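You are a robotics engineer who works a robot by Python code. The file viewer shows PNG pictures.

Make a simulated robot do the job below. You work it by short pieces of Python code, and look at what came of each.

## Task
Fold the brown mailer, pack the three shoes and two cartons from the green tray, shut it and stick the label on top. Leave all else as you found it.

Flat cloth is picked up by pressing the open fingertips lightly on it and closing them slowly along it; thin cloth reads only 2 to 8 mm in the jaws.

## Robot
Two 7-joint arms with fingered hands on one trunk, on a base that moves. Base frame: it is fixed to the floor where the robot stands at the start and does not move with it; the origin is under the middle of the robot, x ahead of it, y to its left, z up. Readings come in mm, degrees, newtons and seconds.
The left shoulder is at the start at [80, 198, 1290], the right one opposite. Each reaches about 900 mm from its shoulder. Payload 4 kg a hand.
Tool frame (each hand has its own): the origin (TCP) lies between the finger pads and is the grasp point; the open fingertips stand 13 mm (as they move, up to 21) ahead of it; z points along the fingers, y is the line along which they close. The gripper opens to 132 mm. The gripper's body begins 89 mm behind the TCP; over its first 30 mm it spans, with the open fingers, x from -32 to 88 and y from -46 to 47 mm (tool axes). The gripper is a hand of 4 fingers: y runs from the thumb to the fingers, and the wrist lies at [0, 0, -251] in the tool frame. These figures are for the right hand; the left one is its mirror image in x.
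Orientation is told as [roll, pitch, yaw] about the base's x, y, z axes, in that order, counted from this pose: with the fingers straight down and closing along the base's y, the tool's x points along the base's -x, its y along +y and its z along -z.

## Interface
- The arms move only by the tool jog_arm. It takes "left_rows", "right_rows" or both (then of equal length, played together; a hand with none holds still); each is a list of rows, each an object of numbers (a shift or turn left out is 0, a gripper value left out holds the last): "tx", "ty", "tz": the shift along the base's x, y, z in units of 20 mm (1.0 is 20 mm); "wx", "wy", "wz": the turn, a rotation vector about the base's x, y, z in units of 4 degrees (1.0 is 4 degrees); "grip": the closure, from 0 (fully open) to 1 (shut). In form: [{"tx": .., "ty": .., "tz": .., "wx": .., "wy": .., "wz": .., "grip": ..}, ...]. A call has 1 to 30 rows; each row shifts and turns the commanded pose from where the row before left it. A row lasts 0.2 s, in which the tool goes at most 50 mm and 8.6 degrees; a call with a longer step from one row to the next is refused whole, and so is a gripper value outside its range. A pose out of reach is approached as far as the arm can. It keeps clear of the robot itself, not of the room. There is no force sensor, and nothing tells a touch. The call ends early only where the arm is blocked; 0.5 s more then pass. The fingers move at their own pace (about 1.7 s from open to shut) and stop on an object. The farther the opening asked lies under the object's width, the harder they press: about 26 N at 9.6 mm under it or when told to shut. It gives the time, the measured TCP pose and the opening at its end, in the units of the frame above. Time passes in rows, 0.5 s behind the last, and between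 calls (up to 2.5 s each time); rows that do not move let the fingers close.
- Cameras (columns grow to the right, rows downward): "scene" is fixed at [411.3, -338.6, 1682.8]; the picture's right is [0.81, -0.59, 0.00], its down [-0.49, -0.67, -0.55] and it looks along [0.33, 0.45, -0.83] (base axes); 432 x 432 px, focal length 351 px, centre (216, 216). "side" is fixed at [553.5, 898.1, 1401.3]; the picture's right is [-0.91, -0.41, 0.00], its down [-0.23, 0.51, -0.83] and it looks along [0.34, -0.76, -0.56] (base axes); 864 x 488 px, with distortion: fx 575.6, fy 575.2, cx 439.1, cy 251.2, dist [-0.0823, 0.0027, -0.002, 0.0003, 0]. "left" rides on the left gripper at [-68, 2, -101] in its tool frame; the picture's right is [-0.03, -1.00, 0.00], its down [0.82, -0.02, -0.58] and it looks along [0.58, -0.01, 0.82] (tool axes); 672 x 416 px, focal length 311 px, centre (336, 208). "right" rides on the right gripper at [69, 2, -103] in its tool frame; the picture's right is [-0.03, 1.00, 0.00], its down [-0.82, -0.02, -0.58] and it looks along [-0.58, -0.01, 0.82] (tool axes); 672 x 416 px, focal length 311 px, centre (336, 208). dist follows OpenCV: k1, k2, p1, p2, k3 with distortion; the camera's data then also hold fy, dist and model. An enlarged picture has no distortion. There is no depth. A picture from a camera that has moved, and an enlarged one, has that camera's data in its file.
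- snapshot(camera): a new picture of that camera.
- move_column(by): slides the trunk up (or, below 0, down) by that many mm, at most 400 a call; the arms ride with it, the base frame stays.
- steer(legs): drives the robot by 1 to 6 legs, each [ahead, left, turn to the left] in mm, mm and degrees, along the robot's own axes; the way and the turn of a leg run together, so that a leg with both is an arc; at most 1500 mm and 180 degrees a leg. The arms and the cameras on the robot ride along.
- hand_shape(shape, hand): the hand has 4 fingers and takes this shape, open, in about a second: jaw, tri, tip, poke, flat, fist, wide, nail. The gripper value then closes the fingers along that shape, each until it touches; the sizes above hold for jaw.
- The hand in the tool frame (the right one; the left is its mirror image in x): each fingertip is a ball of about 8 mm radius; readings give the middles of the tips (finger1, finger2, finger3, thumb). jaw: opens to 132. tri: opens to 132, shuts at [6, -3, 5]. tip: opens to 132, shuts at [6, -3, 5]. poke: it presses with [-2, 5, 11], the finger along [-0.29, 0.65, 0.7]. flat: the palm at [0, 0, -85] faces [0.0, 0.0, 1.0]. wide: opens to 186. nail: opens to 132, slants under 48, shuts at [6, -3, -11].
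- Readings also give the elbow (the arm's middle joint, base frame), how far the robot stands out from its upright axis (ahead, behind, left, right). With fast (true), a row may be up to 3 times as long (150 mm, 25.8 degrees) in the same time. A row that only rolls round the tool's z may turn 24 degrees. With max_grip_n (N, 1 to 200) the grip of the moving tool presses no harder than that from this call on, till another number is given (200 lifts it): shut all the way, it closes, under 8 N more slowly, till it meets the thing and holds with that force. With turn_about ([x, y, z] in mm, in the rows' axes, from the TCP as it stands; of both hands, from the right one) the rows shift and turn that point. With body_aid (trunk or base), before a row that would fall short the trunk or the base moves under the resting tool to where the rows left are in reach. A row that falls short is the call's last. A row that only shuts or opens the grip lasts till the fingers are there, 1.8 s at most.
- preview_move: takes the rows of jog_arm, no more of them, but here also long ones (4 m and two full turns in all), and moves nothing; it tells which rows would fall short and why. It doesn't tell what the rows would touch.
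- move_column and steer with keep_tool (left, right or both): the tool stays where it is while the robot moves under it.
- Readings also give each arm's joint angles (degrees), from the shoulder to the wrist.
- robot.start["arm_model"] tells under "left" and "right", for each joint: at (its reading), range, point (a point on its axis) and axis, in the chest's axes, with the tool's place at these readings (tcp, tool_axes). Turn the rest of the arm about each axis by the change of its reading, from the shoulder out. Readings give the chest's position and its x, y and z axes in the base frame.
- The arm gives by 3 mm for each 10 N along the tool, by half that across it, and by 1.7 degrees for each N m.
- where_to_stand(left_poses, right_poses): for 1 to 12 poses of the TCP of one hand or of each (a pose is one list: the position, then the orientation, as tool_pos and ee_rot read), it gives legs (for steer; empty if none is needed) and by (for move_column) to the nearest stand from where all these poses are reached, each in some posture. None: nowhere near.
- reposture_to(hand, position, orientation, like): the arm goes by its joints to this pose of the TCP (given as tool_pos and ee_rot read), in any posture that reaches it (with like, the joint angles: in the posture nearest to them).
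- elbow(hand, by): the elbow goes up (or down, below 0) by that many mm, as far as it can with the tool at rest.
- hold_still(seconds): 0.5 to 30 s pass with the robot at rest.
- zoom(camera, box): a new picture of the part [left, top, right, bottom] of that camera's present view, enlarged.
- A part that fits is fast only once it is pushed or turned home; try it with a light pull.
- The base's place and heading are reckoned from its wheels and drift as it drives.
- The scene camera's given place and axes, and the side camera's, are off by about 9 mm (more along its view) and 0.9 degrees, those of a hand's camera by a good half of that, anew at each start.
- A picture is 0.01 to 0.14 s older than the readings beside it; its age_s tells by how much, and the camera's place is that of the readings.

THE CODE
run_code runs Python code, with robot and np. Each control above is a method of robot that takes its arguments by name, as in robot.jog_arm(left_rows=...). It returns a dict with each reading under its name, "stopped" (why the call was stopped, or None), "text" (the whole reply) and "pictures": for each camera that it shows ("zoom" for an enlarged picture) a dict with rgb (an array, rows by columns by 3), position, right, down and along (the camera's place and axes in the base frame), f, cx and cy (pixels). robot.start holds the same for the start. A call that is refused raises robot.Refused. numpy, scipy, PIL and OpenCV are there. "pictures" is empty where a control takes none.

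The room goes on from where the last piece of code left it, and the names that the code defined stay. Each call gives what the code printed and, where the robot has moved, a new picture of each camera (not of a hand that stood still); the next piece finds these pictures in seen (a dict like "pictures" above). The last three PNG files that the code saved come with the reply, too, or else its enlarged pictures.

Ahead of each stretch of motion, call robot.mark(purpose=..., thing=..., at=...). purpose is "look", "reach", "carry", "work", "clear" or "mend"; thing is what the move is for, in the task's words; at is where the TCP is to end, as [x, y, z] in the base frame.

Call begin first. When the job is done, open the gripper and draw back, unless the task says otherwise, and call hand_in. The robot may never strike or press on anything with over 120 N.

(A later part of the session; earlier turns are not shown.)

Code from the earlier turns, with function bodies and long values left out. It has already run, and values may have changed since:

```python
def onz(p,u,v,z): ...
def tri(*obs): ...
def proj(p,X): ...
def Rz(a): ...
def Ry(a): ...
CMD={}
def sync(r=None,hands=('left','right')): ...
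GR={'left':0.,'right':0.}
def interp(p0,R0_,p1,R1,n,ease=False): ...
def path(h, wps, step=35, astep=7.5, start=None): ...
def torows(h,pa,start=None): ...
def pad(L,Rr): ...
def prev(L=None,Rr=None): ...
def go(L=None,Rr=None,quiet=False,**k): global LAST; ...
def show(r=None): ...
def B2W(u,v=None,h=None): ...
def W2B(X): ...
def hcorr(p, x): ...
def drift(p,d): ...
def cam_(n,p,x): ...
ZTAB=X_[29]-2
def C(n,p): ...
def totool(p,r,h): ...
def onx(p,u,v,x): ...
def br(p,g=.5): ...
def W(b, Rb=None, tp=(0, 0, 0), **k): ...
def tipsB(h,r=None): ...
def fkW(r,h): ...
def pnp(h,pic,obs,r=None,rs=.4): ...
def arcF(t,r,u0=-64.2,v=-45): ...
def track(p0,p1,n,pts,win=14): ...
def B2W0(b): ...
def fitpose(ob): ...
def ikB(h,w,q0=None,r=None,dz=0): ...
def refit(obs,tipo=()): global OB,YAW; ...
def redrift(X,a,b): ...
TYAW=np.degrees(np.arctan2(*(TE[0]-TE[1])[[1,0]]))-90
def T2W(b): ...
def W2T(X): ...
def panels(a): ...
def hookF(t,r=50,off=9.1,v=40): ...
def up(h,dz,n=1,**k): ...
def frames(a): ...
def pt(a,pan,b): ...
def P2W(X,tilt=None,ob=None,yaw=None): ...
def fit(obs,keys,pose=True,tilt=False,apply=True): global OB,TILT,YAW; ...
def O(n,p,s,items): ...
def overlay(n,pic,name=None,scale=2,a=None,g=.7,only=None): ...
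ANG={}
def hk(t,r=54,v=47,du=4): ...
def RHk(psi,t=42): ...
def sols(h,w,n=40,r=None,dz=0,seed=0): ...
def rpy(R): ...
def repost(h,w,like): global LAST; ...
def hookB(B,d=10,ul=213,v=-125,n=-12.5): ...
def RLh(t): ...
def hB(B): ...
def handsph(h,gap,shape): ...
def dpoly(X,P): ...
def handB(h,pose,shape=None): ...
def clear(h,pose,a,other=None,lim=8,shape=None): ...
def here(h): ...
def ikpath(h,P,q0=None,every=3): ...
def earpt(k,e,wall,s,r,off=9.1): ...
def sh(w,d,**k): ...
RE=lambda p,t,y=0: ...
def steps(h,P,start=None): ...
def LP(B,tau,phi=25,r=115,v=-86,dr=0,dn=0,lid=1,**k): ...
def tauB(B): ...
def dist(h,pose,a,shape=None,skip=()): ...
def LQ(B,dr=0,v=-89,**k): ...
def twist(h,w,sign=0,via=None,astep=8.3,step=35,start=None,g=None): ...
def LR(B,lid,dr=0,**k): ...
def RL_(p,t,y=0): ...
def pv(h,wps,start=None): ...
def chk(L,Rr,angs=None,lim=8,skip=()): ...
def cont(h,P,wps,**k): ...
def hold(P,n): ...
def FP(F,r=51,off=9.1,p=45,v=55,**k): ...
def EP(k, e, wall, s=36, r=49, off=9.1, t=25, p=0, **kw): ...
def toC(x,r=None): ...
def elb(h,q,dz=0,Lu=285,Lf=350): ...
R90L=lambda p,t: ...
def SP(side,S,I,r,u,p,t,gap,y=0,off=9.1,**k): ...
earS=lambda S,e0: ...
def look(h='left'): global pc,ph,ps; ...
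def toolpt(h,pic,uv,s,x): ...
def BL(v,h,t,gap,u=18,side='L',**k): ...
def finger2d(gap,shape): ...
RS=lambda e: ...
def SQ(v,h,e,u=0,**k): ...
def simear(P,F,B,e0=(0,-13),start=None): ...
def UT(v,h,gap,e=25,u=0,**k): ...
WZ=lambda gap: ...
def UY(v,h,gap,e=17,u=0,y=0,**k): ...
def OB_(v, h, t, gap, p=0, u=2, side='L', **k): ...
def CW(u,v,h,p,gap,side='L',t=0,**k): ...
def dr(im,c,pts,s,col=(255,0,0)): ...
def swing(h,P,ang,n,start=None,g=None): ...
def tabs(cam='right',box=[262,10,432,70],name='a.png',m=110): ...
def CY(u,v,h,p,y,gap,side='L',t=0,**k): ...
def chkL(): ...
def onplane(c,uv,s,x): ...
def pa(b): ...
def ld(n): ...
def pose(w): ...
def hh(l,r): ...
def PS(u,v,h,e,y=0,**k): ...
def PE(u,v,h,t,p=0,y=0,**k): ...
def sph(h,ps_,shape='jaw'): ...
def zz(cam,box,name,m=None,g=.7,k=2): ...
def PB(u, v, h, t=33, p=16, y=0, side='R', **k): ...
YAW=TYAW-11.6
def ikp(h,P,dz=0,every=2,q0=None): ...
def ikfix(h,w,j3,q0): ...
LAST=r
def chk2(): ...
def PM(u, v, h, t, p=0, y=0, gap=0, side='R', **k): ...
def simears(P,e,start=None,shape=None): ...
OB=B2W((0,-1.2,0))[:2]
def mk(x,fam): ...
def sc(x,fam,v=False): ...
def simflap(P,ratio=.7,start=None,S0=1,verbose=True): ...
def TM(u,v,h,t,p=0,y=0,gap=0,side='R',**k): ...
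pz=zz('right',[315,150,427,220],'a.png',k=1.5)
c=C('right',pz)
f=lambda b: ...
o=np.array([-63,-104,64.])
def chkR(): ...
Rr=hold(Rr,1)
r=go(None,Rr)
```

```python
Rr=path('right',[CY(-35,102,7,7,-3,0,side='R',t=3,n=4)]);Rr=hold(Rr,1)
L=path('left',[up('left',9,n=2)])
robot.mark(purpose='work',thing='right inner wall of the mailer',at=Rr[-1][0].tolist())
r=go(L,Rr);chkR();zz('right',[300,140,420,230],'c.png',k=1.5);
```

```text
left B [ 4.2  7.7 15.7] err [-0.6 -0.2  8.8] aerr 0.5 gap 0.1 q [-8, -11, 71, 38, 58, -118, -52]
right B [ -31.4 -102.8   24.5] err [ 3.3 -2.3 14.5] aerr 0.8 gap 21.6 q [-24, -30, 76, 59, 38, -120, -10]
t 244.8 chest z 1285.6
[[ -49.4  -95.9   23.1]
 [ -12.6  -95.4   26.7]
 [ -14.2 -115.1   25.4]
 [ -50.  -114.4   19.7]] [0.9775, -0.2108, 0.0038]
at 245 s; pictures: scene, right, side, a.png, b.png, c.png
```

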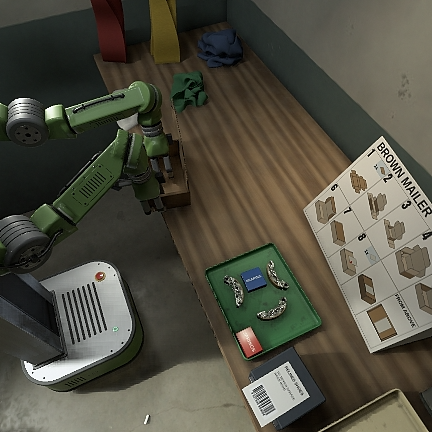

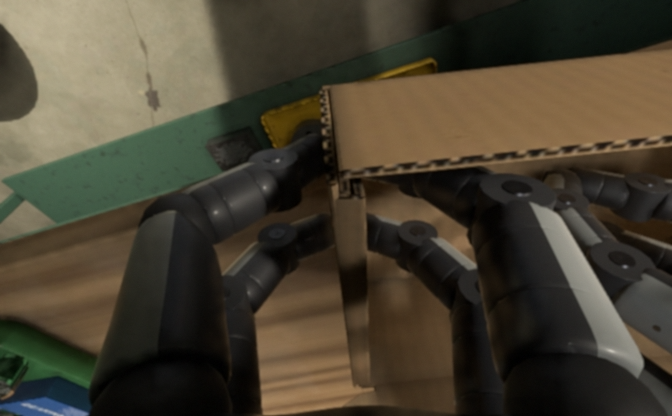

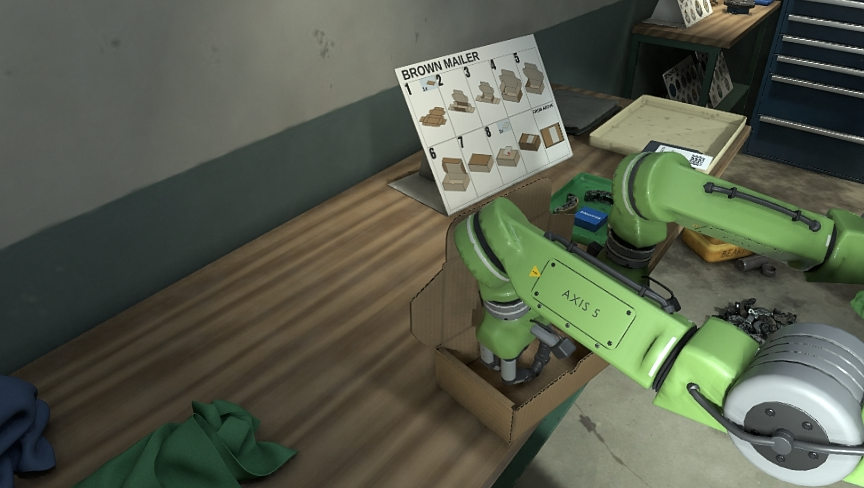

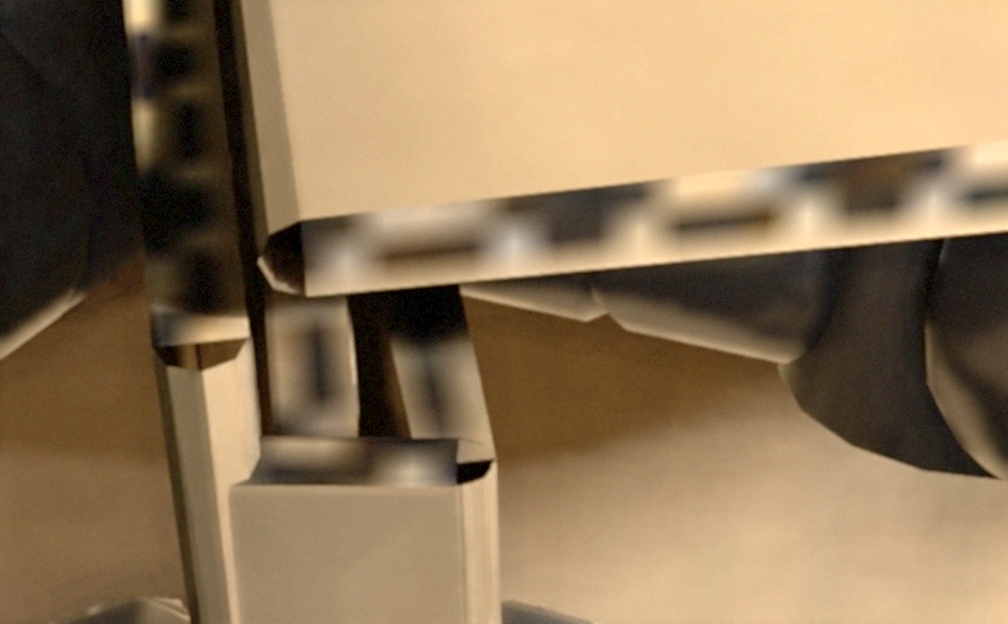

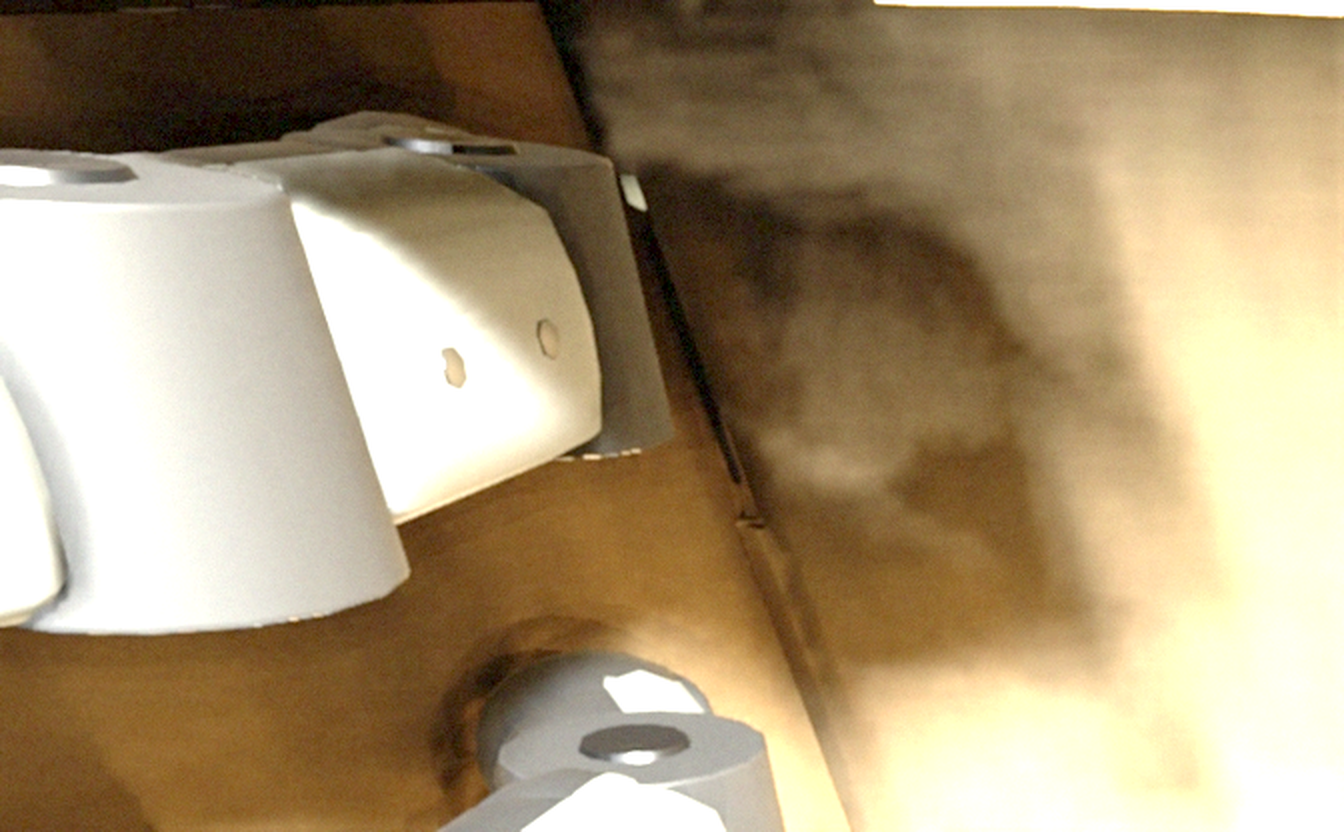

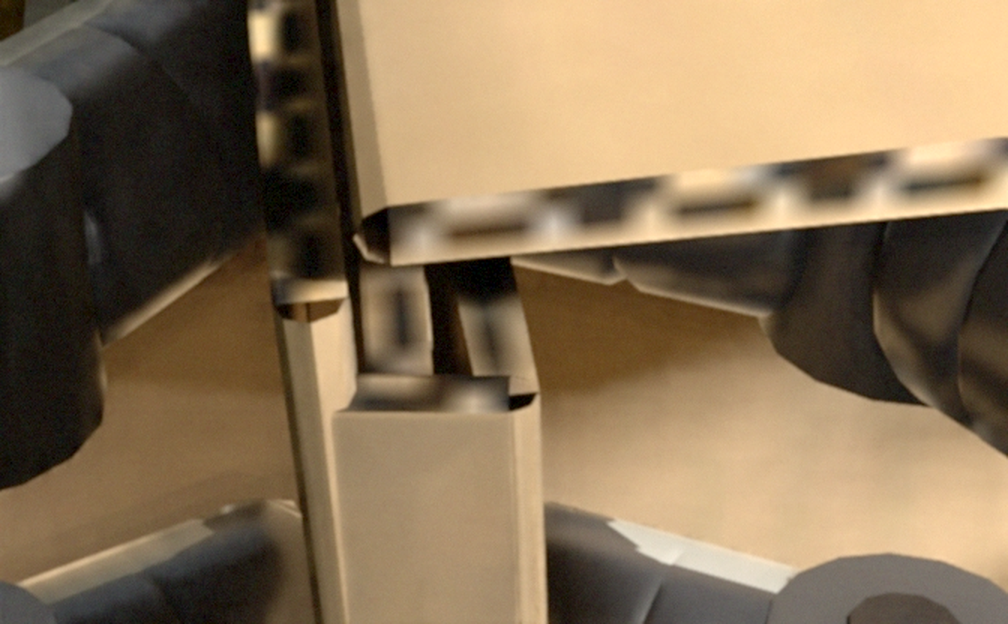

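```python
import inspect
chkR()
```

```text
[[ -49.4  -95.9   23.1]
 [ -12.6  -95.4   26.7]
 [ -14.2 -115.1   25.4]
 [ -50.  -114.4   19.7]] [0.9775, -0.2108, 0.0038]
at 245 s; pictures: a.png, b.png
```

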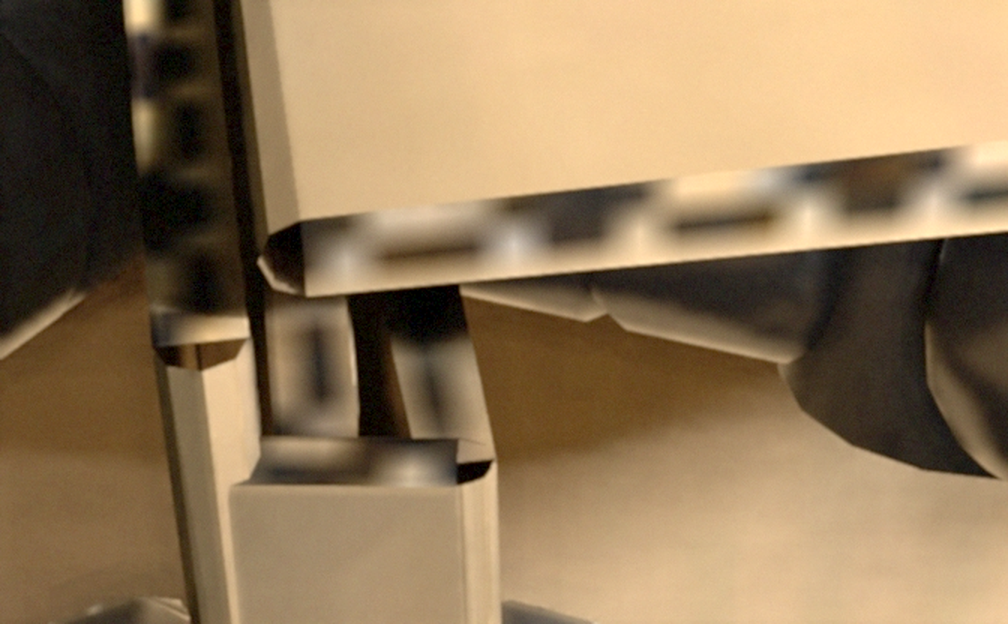

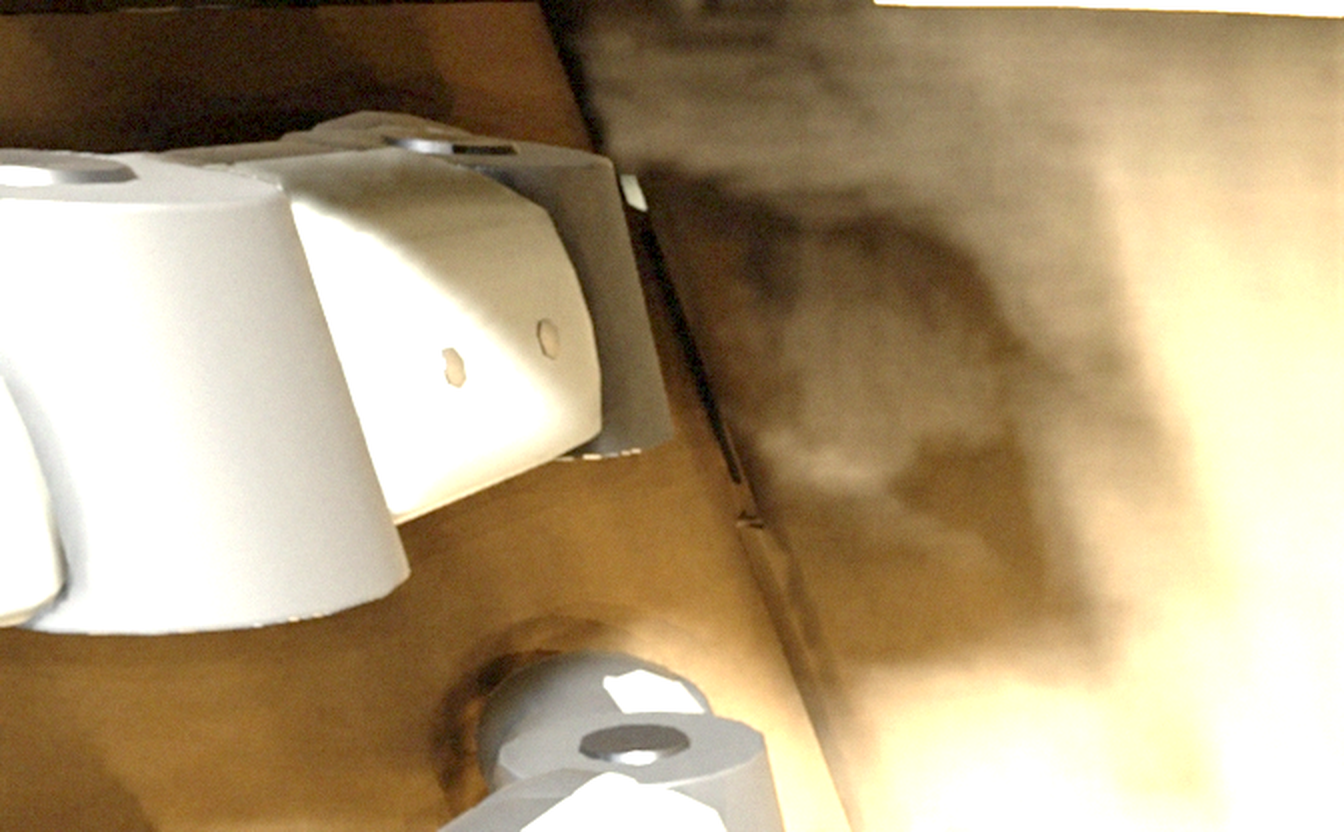

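```python
look('right')
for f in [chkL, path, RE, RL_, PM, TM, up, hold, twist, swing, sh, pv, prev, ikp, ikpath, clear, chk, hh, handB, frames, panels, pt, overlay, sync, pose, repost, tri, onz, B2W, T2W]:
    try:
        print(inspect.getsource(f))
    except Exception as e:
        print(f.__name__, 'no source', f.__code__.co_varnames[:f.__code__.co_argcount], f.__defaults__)
print(ANG)
```

```text
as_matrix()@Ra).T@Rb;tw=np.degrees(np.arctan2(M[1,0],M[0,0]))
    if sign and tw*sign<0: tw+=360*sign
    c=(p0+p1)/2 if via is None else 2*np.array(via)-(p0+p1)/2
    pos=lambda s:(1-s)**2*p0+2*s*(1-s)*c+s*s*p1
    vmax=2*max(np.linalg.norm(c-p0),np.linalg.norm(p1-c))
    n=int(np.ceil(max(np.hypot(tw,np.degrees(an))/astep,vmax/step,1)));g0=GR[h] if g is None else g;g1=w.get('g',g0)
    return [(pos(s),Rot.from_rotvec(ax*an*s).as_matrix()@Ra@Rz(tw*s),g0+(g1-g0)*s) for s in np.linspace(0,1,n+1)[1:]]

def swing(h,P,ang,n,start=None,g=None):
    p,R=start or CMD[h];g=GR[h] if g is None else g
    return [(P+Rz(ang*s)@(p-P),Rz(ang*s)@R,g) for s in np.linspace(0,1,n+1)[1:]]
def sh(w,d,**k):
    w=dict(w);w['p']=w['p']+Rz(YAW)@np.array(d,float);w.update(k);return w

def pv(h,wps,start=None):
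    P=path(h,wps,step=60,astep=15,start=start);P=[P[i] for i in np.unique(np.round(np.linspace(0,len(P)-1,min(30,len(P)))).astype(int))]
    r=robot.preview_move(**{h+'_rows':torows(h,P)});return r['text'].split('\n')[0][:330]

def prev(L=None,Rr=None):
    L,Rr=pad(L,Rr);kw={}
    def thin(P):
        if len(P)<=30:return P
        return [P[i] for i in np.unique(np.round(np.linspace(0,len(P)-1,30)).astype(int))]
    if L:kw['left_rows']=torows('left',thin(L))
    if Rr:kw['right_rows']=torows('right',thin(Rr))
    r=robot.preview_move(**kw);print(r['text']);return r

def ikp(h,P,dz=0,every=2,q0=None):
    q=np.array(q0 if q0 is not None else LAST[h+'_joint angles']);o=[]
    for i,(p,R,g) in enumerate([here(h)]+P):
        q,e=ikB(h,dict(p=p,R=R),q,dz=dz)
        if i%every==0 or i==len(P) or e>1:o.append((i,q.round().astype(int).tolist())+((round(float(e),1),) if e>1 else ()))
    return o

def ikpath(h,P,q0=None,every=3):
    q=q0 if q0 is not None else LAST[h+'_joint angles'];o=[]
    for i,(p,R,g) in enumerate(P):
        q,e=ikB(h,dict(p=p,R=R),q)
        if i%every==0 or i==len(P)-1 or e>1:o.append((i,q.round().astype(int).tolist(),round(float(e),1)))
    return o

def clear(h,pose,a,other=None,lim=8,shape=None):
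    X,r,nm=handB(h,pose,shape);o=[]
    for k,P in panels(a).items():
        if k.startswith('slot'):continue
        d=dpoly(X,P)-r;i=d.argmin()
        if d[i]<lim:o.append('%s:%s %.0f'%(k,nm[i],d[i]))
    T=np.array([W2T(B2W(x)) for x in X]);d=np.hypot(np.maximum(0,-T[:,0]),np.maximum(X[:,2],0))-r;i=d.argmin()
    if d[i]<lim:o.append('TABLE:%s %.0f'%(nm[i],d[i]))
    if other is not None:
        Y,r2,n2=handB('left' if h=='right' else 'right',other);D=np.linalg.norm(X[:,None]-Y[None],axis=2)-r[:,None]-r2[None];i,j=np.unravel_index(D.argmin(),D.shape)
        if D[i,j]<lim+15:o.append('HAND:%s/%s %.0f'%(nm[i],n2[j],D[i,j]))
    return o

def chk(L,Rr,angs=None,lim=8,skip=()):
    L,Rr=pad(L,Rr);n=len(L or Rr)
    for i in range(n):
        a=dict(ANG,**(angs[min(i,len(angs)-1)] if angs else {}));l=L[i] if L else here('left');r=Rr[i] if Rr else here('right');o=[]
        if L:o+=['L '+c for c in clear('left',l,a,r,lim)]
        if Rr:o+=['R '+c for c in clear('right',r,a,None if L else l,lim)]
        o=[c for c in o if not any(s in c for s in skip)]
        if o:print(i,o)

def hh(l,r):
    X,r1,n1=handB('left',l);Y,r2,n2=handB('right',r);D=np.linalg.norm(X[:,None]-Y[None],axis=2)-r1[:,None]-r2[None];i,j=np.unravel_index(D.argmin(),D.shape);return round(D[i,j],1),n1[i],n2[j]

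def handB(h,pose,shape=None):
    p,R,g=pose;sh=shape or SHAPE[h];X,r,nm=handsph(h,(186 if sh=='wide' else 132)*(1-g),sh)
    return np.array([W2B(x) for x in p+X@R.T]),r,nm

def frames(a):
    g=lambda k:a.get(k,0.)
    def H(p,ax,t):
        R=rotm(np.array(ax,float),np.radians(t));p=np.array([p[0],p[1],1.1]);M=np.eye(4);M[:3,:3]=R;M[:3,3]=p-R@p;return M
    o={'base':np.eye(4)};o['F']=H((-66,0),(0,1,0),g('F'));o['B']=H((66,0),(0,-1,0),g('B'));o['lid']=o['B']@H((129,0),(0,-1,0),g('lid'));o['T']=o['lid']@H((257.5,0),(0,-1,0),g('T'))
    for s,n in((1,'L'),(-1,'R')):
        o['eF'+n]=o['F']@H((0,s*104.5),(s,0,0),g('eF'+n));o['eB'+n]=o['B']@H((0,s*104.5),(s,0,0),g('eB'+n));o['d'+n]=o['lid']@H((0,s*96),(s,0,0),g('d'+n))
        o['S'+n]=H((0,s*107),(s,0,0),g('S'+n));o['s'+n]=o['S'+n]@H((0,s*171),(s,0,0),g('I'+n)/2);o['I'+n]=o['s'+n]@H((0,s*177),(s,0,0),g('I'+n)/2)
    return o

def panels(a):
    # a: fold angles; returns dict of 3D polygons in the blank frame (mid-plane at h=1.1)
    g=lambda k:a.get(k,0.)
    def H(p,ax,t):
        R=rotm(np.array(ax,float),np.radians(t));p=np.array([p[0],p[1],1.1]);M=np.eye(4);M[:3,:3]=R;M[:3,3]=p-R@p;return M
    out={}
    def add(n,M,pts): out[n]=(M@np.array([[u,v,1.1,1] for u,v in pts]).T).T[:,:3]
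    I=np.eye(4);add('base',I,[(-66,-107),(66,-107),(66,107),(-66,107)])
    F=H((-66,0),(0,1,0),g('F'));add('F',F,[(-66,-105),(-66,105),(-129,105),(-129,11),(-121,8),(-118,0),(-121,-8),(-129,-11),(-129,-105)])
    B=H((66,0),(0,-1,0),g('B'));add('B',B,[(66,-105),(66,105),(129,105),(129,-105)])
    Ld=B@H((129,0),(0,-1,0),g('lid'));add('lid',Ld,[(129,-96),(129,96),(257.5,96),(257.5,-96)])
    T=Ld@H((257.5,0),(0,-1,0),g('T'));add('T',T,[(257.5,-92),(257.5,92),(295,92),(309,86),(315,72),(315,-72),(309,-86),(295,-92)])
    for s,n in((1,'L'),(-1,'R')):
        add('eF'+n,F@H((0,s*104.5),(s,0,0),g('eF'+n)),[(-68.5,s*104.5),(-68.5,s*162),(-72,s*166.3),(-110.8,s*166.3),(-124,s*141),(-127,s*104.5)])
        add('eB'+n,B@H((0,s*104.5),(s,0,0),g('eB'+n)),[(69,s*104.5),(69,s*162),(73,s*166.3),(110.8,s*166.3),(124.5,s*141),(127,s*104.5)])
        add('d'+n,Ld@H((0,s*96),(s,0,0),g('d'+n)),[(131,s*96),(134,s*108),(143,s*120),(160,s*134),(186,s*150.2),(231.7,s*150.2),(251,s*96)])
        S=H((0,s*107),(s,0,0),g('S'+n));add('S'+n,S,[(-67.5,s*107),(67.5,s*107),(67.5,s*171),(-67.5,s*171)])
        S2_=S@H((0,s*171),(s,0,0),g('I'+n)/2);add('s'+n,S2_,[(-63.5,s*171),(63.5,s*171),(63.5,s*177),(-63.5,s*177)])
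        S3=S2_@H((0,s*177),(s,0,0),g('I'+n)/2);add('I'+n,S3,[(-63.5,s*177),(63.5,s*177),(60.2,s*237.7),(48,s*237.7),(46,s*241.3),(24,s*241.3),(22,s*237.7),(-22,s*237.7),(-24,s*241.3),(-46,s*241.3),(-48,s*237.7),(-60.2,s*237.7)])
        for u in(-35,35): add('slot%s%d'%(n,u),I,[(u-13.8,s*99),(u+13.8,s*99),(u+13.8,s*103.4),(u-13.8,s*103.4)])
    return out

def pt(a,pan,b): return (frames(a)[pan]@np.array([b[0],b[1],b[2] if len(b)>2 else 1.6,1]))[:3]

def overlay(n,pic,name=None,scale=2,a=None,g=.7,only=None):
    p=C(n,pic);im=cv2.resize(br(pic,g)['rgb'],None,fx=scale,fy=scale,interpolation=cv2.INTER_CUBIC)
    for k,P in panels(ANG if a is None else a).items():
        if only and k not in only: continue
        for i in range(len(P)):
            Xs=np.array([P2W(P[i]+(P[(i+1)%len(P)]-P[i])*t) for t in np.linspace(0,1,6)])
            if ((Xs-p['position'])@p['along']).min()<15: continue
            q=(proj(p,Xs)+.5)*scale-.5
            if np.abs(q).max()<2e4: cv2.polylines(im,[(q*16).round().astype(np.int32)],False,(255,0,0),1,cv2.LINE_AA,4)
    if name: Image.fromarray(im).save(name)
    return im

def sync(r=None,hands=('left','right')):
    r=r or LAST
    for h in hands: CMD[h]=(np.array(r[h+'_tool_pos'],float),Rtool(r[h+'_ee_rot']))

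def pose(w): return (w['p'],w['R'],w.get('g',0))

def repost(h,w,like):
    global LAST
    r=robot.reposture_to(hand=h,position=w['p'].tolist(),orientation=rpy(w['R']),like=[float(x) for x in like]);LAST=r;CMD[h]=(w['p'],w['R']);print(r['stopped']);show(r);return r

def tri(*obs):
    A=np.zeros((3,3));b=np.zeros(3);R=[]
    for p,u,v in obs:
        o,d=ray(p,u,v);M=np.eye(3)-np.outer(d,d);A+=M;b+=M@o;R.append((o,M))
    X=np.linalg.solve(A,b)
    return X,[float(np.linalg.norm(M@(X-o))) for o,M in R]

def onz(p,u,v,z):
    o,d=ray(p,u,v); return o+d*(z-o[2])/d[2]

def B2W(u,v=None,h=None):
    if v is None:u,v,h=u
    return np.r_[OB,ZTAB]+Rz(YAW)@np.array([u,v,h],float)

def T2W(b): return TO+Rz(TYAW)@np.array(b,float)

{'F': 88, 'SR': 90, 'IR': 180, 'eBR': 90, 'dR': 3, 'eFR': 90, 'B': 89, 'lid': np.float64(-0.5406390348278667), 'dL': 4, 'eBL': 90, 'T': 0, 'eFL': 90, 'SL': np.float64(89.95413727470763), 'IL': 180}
at 245 s; pictures: a.png, b.png, c.png
```

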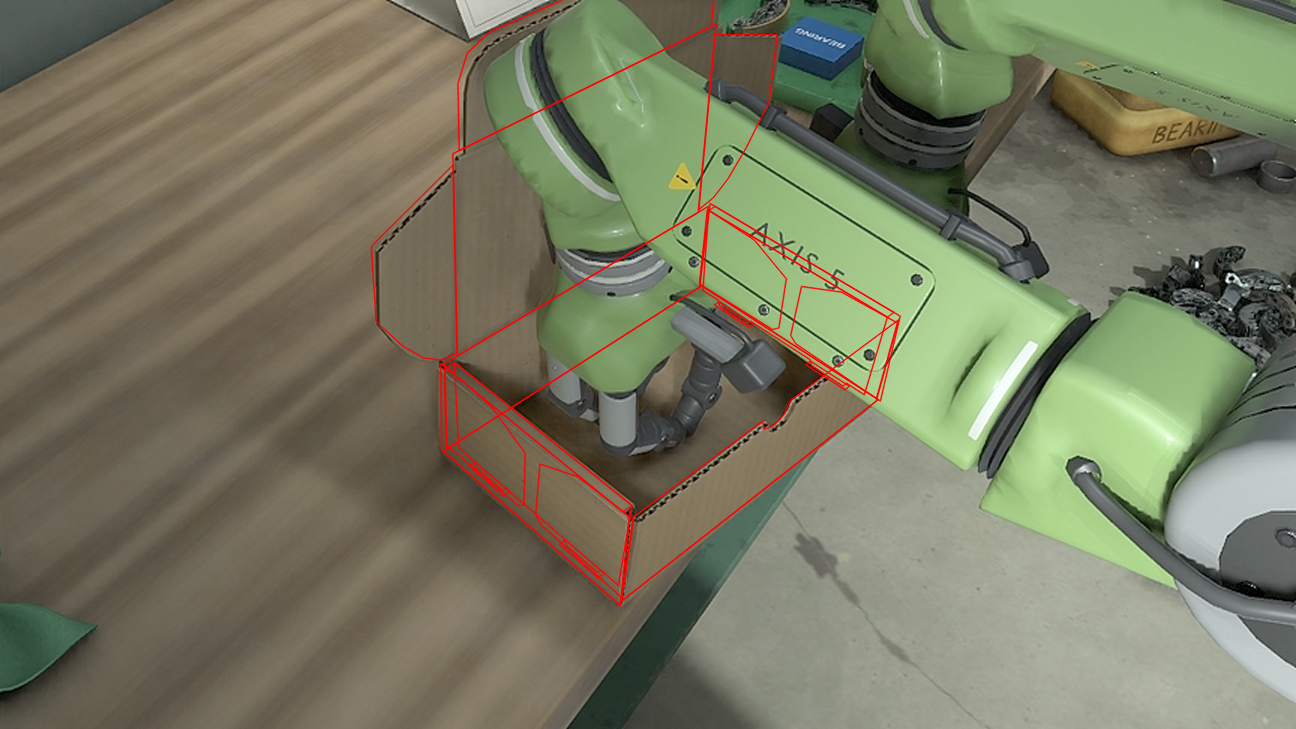

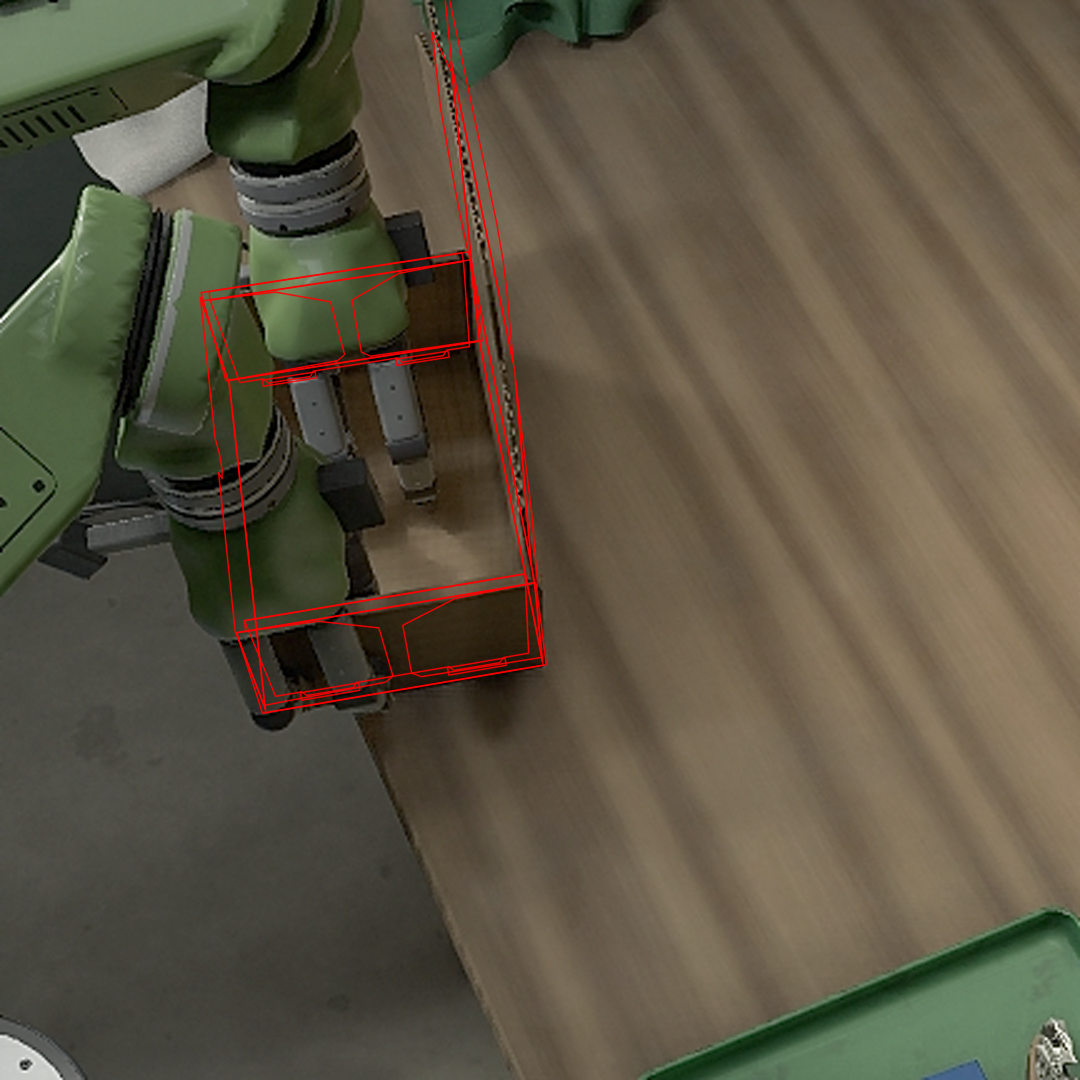

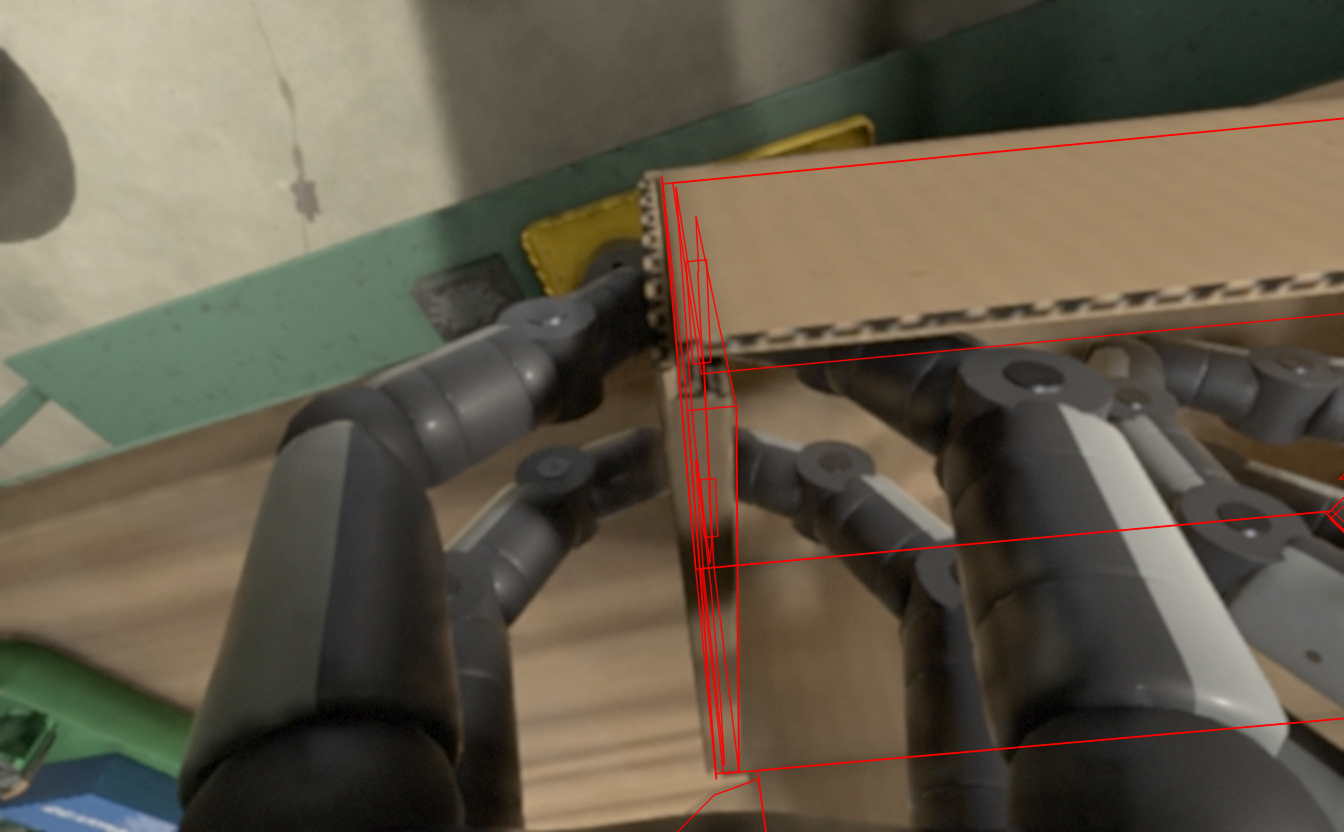

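```python
show()
print('robot in T',W2T(np.r_[197.3,396.1,ZTAB]))
OBn=T2W((92,10,0))[:2];YAWn=TYAW
def rigid(p,R,s):
    o=np.r_[OB,ZTAB];on=np.r_[OB+(OBn-OB)*s,ZTAB];Q=Rz((YAWn-YAW)*s)
    return on+Q@(p-o),Q@R
P={}
for h,dz in(('left',11.5),('right',14.5)):
    p,R=CMD[h];g=GR[h];p1=p+np.array([0,0,dz])
    P[h]=[(p+(p1-p)*s,R,g) for s in(.5,1)]+[rigid(p1,R,s)+(g,) for s in(.1,.3,.55,.8,.95,1)]
print(ikp('left',P['left'],every=4));print(ikp('right',P['right'],every=4))
robot.mark(purpose='carry',thing='brown mailer',at=P['right'][-1][0].tolist())
r=go(P['left'],P['right'])
if not r['stopped']: OB=OBn.copy();YAW=YAWn
look('right');show()
```

```text
left B [ 4.2  7.7 15.7] err [-0.6 -0.2  8.8] aerr 0.5 gap 0.1 q [-8, -11, 71, 38, 58, -118, -52]
right B [ -31.4 -102.8   24.5] err [ 3.3 -2.3 14.5] aerr 0.8 gap 21.6 q [-24, -30, 76, 59, 38, -120, -10]
t 244.8 chest z 1285.6
robot in T [-450.   -24.4   -0. ]
[(0, [-8, -9, 69, 37, 57, -116, -53]), (4, [-9, -8, 69, 36, 57, -116, -49]), (8, [-10, -2, 65, 33, 53, -110, -42])]
[(0, [-24, -29, 74, 58, 37, -118, -10]), (4, [-22, -25, 74, 56, 40, -120, -15]), (8, [-16, -15, 68, 51, 41, -120, -30])]
left B [46.3  1.1 18.3] err [-0.4  1.2 -0.1] aerr 0.1 gap 0.1 q [-10, -5, 68, 35, 53, -111, -42]
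right B [  37.5 -113.    27.7] err [5.8 0.8 3.2] aerr 0.1 gap 19.9 q [-16, -16, 69, 51, 41, -120, -30]
t 246.9 chest z 1285.1
[[ -47.1  -92.    26. ]
 [ -11.   -92.7   29.7]
 [ -12.8 -112.4   28.4]
 [ -47.4 -110.6   23.2]]
left B [ 4.   9.3 18.3] err [-0.4  1.2 -0.1] aerr 0.1 gap 0.1 q [-10, -5, 68, 35, 53, -111, -42]
right B [ -29.9 -100.    27.7] err [5.8 0.8 3.2] aerr 0.1 gap 19.9 q [-16, -16, 69, 51, 41, -120, -30]
t 246.9 chest z 1285.1
at 247 s; pictures: scene, right, left, side, a.png, b.png, c.png
```

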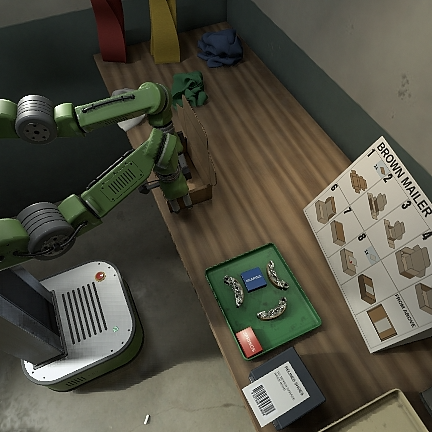

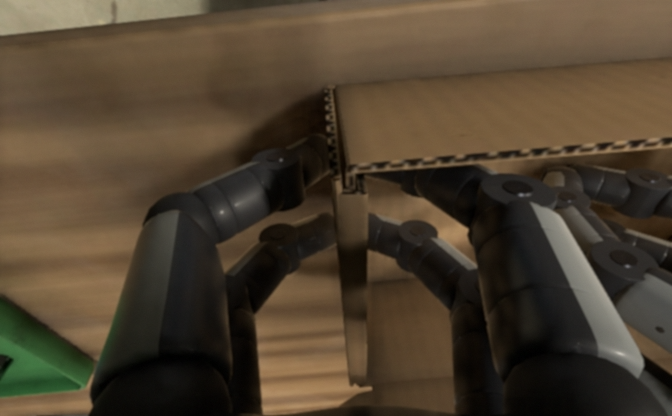

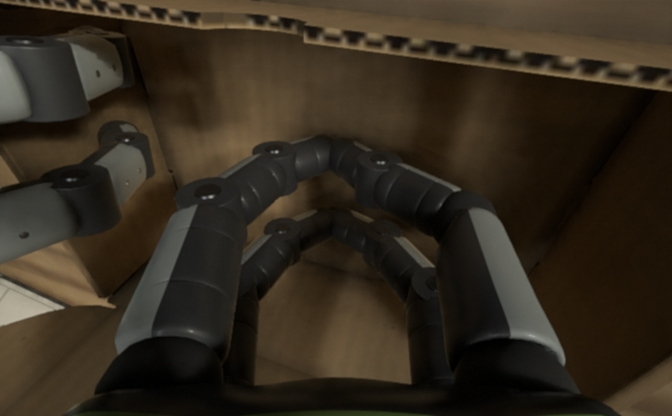

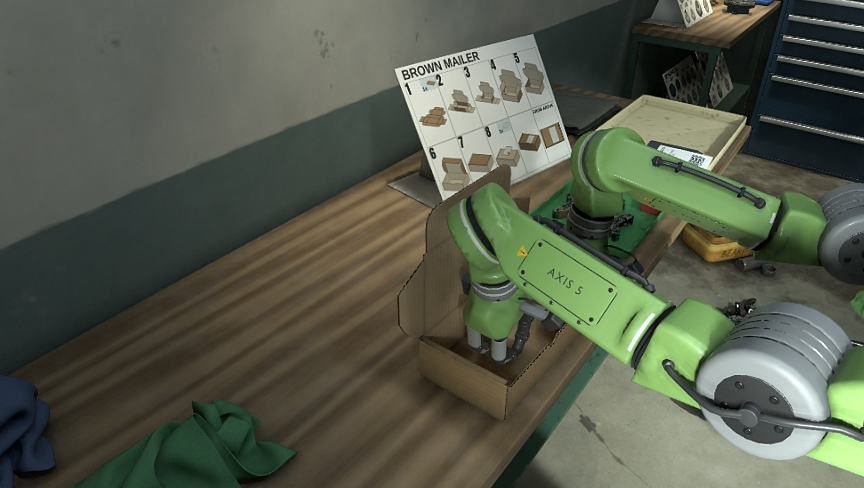

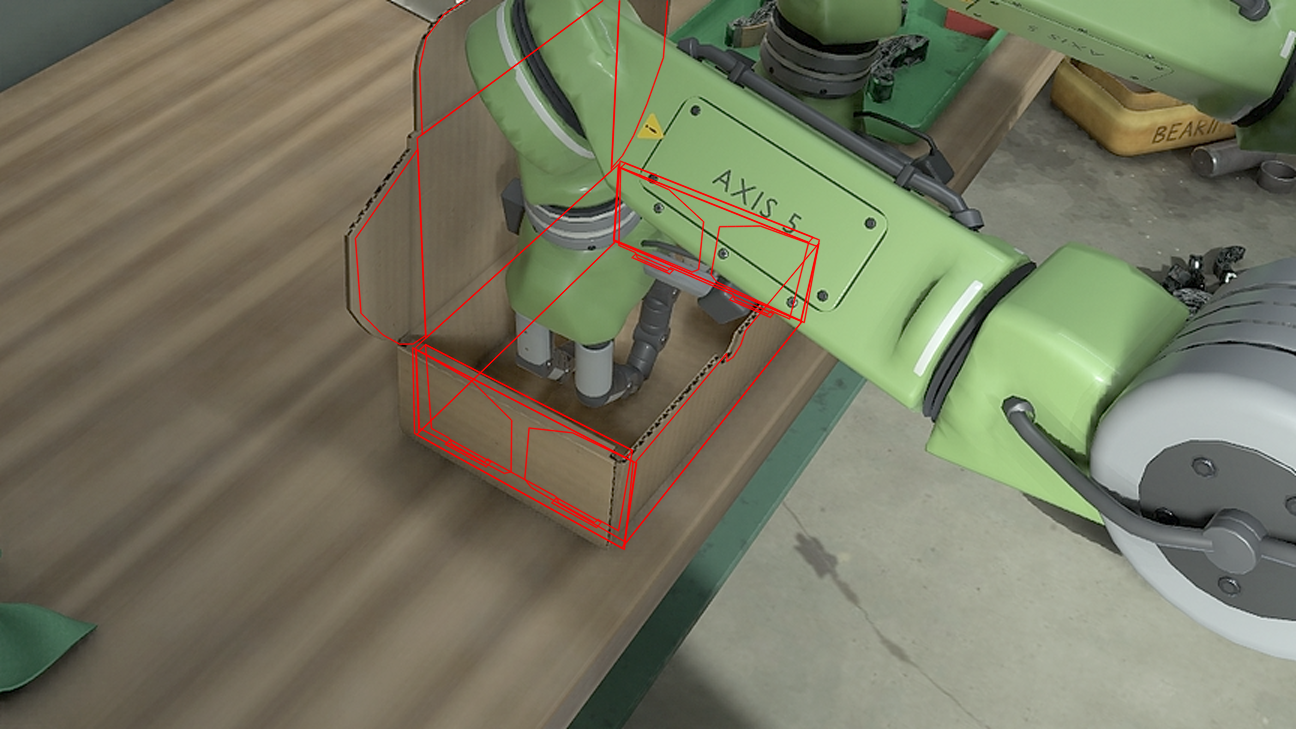

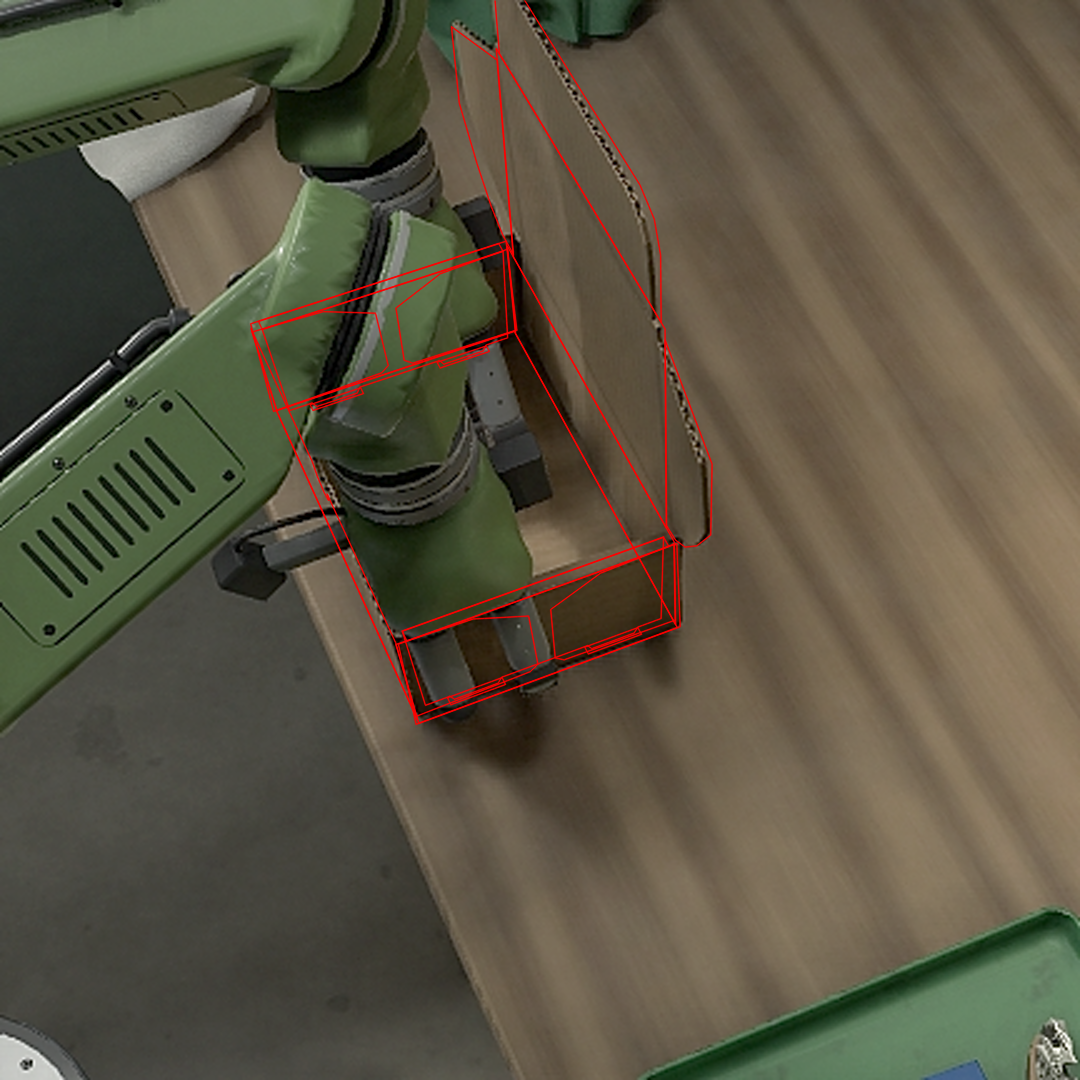

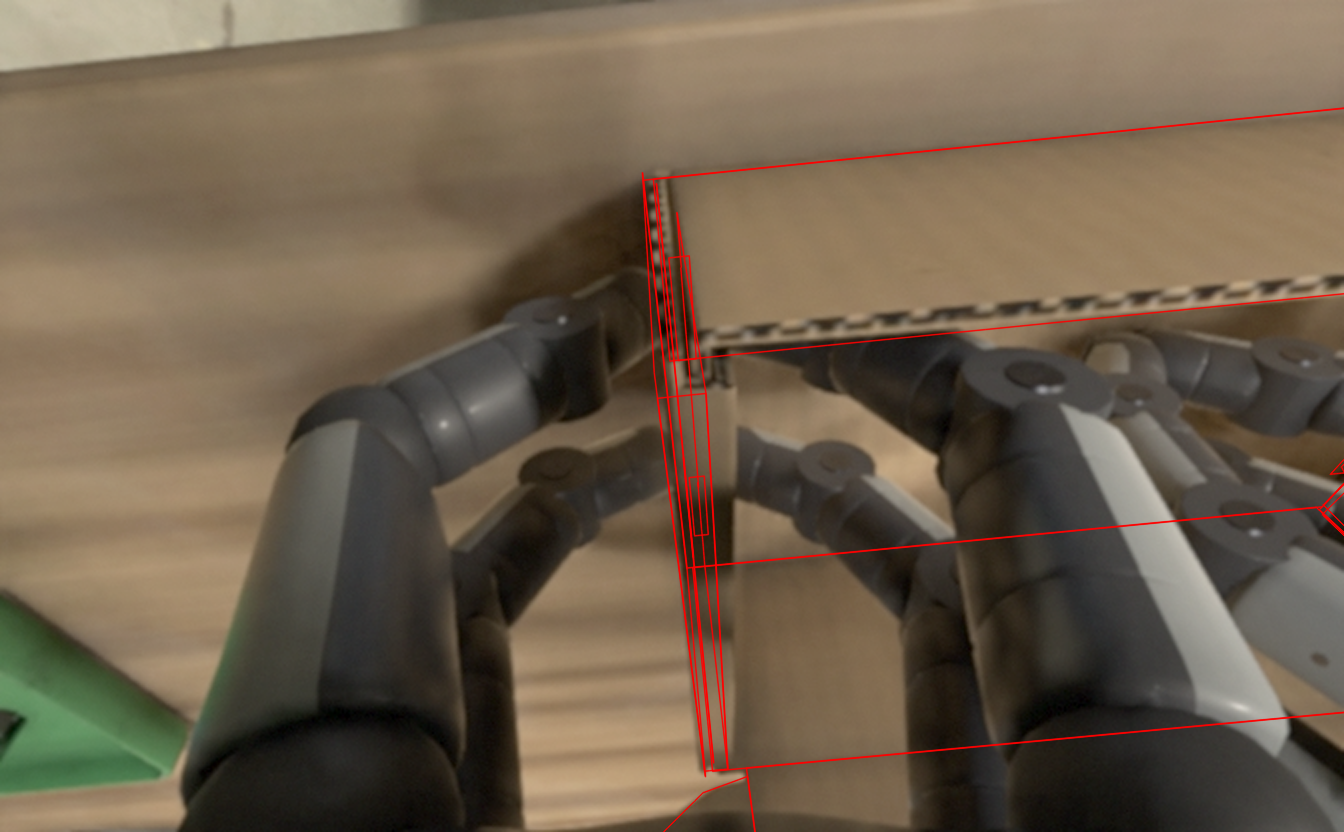

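```python
print(LAST['text'])
chkR()
print(hh(here('left'),here('right')))
```

```text
time: 246.9
left_tool_pos: [739.5, 318.8, 838.1]
left_ee_rot: [18.0, 2.8, 168.8]
left_finger_gap: 0.1
left_shape: jaw
left_fingertips: [[-17.9, 6.3, 4.3], [18.3, 5.8, 4.5], [17.4, -2.9, 4.1], [-17.7, -1.7, 3.3]]
left_joint angles: [-10.4, -4.7, 67.6, 34.6, 53.0, -111.0, -41.7]
left_elbow: [457.1, 515.3, 1077.2]
right_tool_pos: [682.4, 219.6, 847.5]
right_ee_rot: [3.1, -7.0, -15.7]
right_finger_gap: 19.9
right_shape: wide
right_fingertips: [[17.6, 7.2, -0.1], [-18.6, 8.3, 0.7], [-17.7, -11.5, 0.8], [17.3, -11.6, 1.8]]
right_joint angles: [-15.9, -15.6, 69.3, 51.1, 41.4, -119.9, -29.8]
right_elbow: [344.1, 192.9, 1055.9]
left joints allow a turn about the tool's z of: [140.0, -220.0]
right joints allow a turn about the tool's z of: [210.0, -150.0]
trunk travel left (down, up): [-699.0, 141.0]
robot x, y, heading: [197.3, 396.1, -12.1]
stands out: [593.0, 275.0, 277.0, 281.0]
chest position: [197.3, 397.7, 1285.1]
chest axes: [[0.9776, -0.2105, -0.0009], [0.2105, 0.9776, -0.0004], [0.0009, 0.0002, 1.0]]
[[ -47.1  -92.    26. ]
 [ -11.   -92.7   29.7]
 [ -12.8 -112.4   28.4]
 [ -47.4 -110.6   23.2]] [0.9776, -0.2105, -0.0009]
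(np.float64(30.8), 'pip+c', 'pip+o')
at 247 s; pictures: a.png, b.png
```

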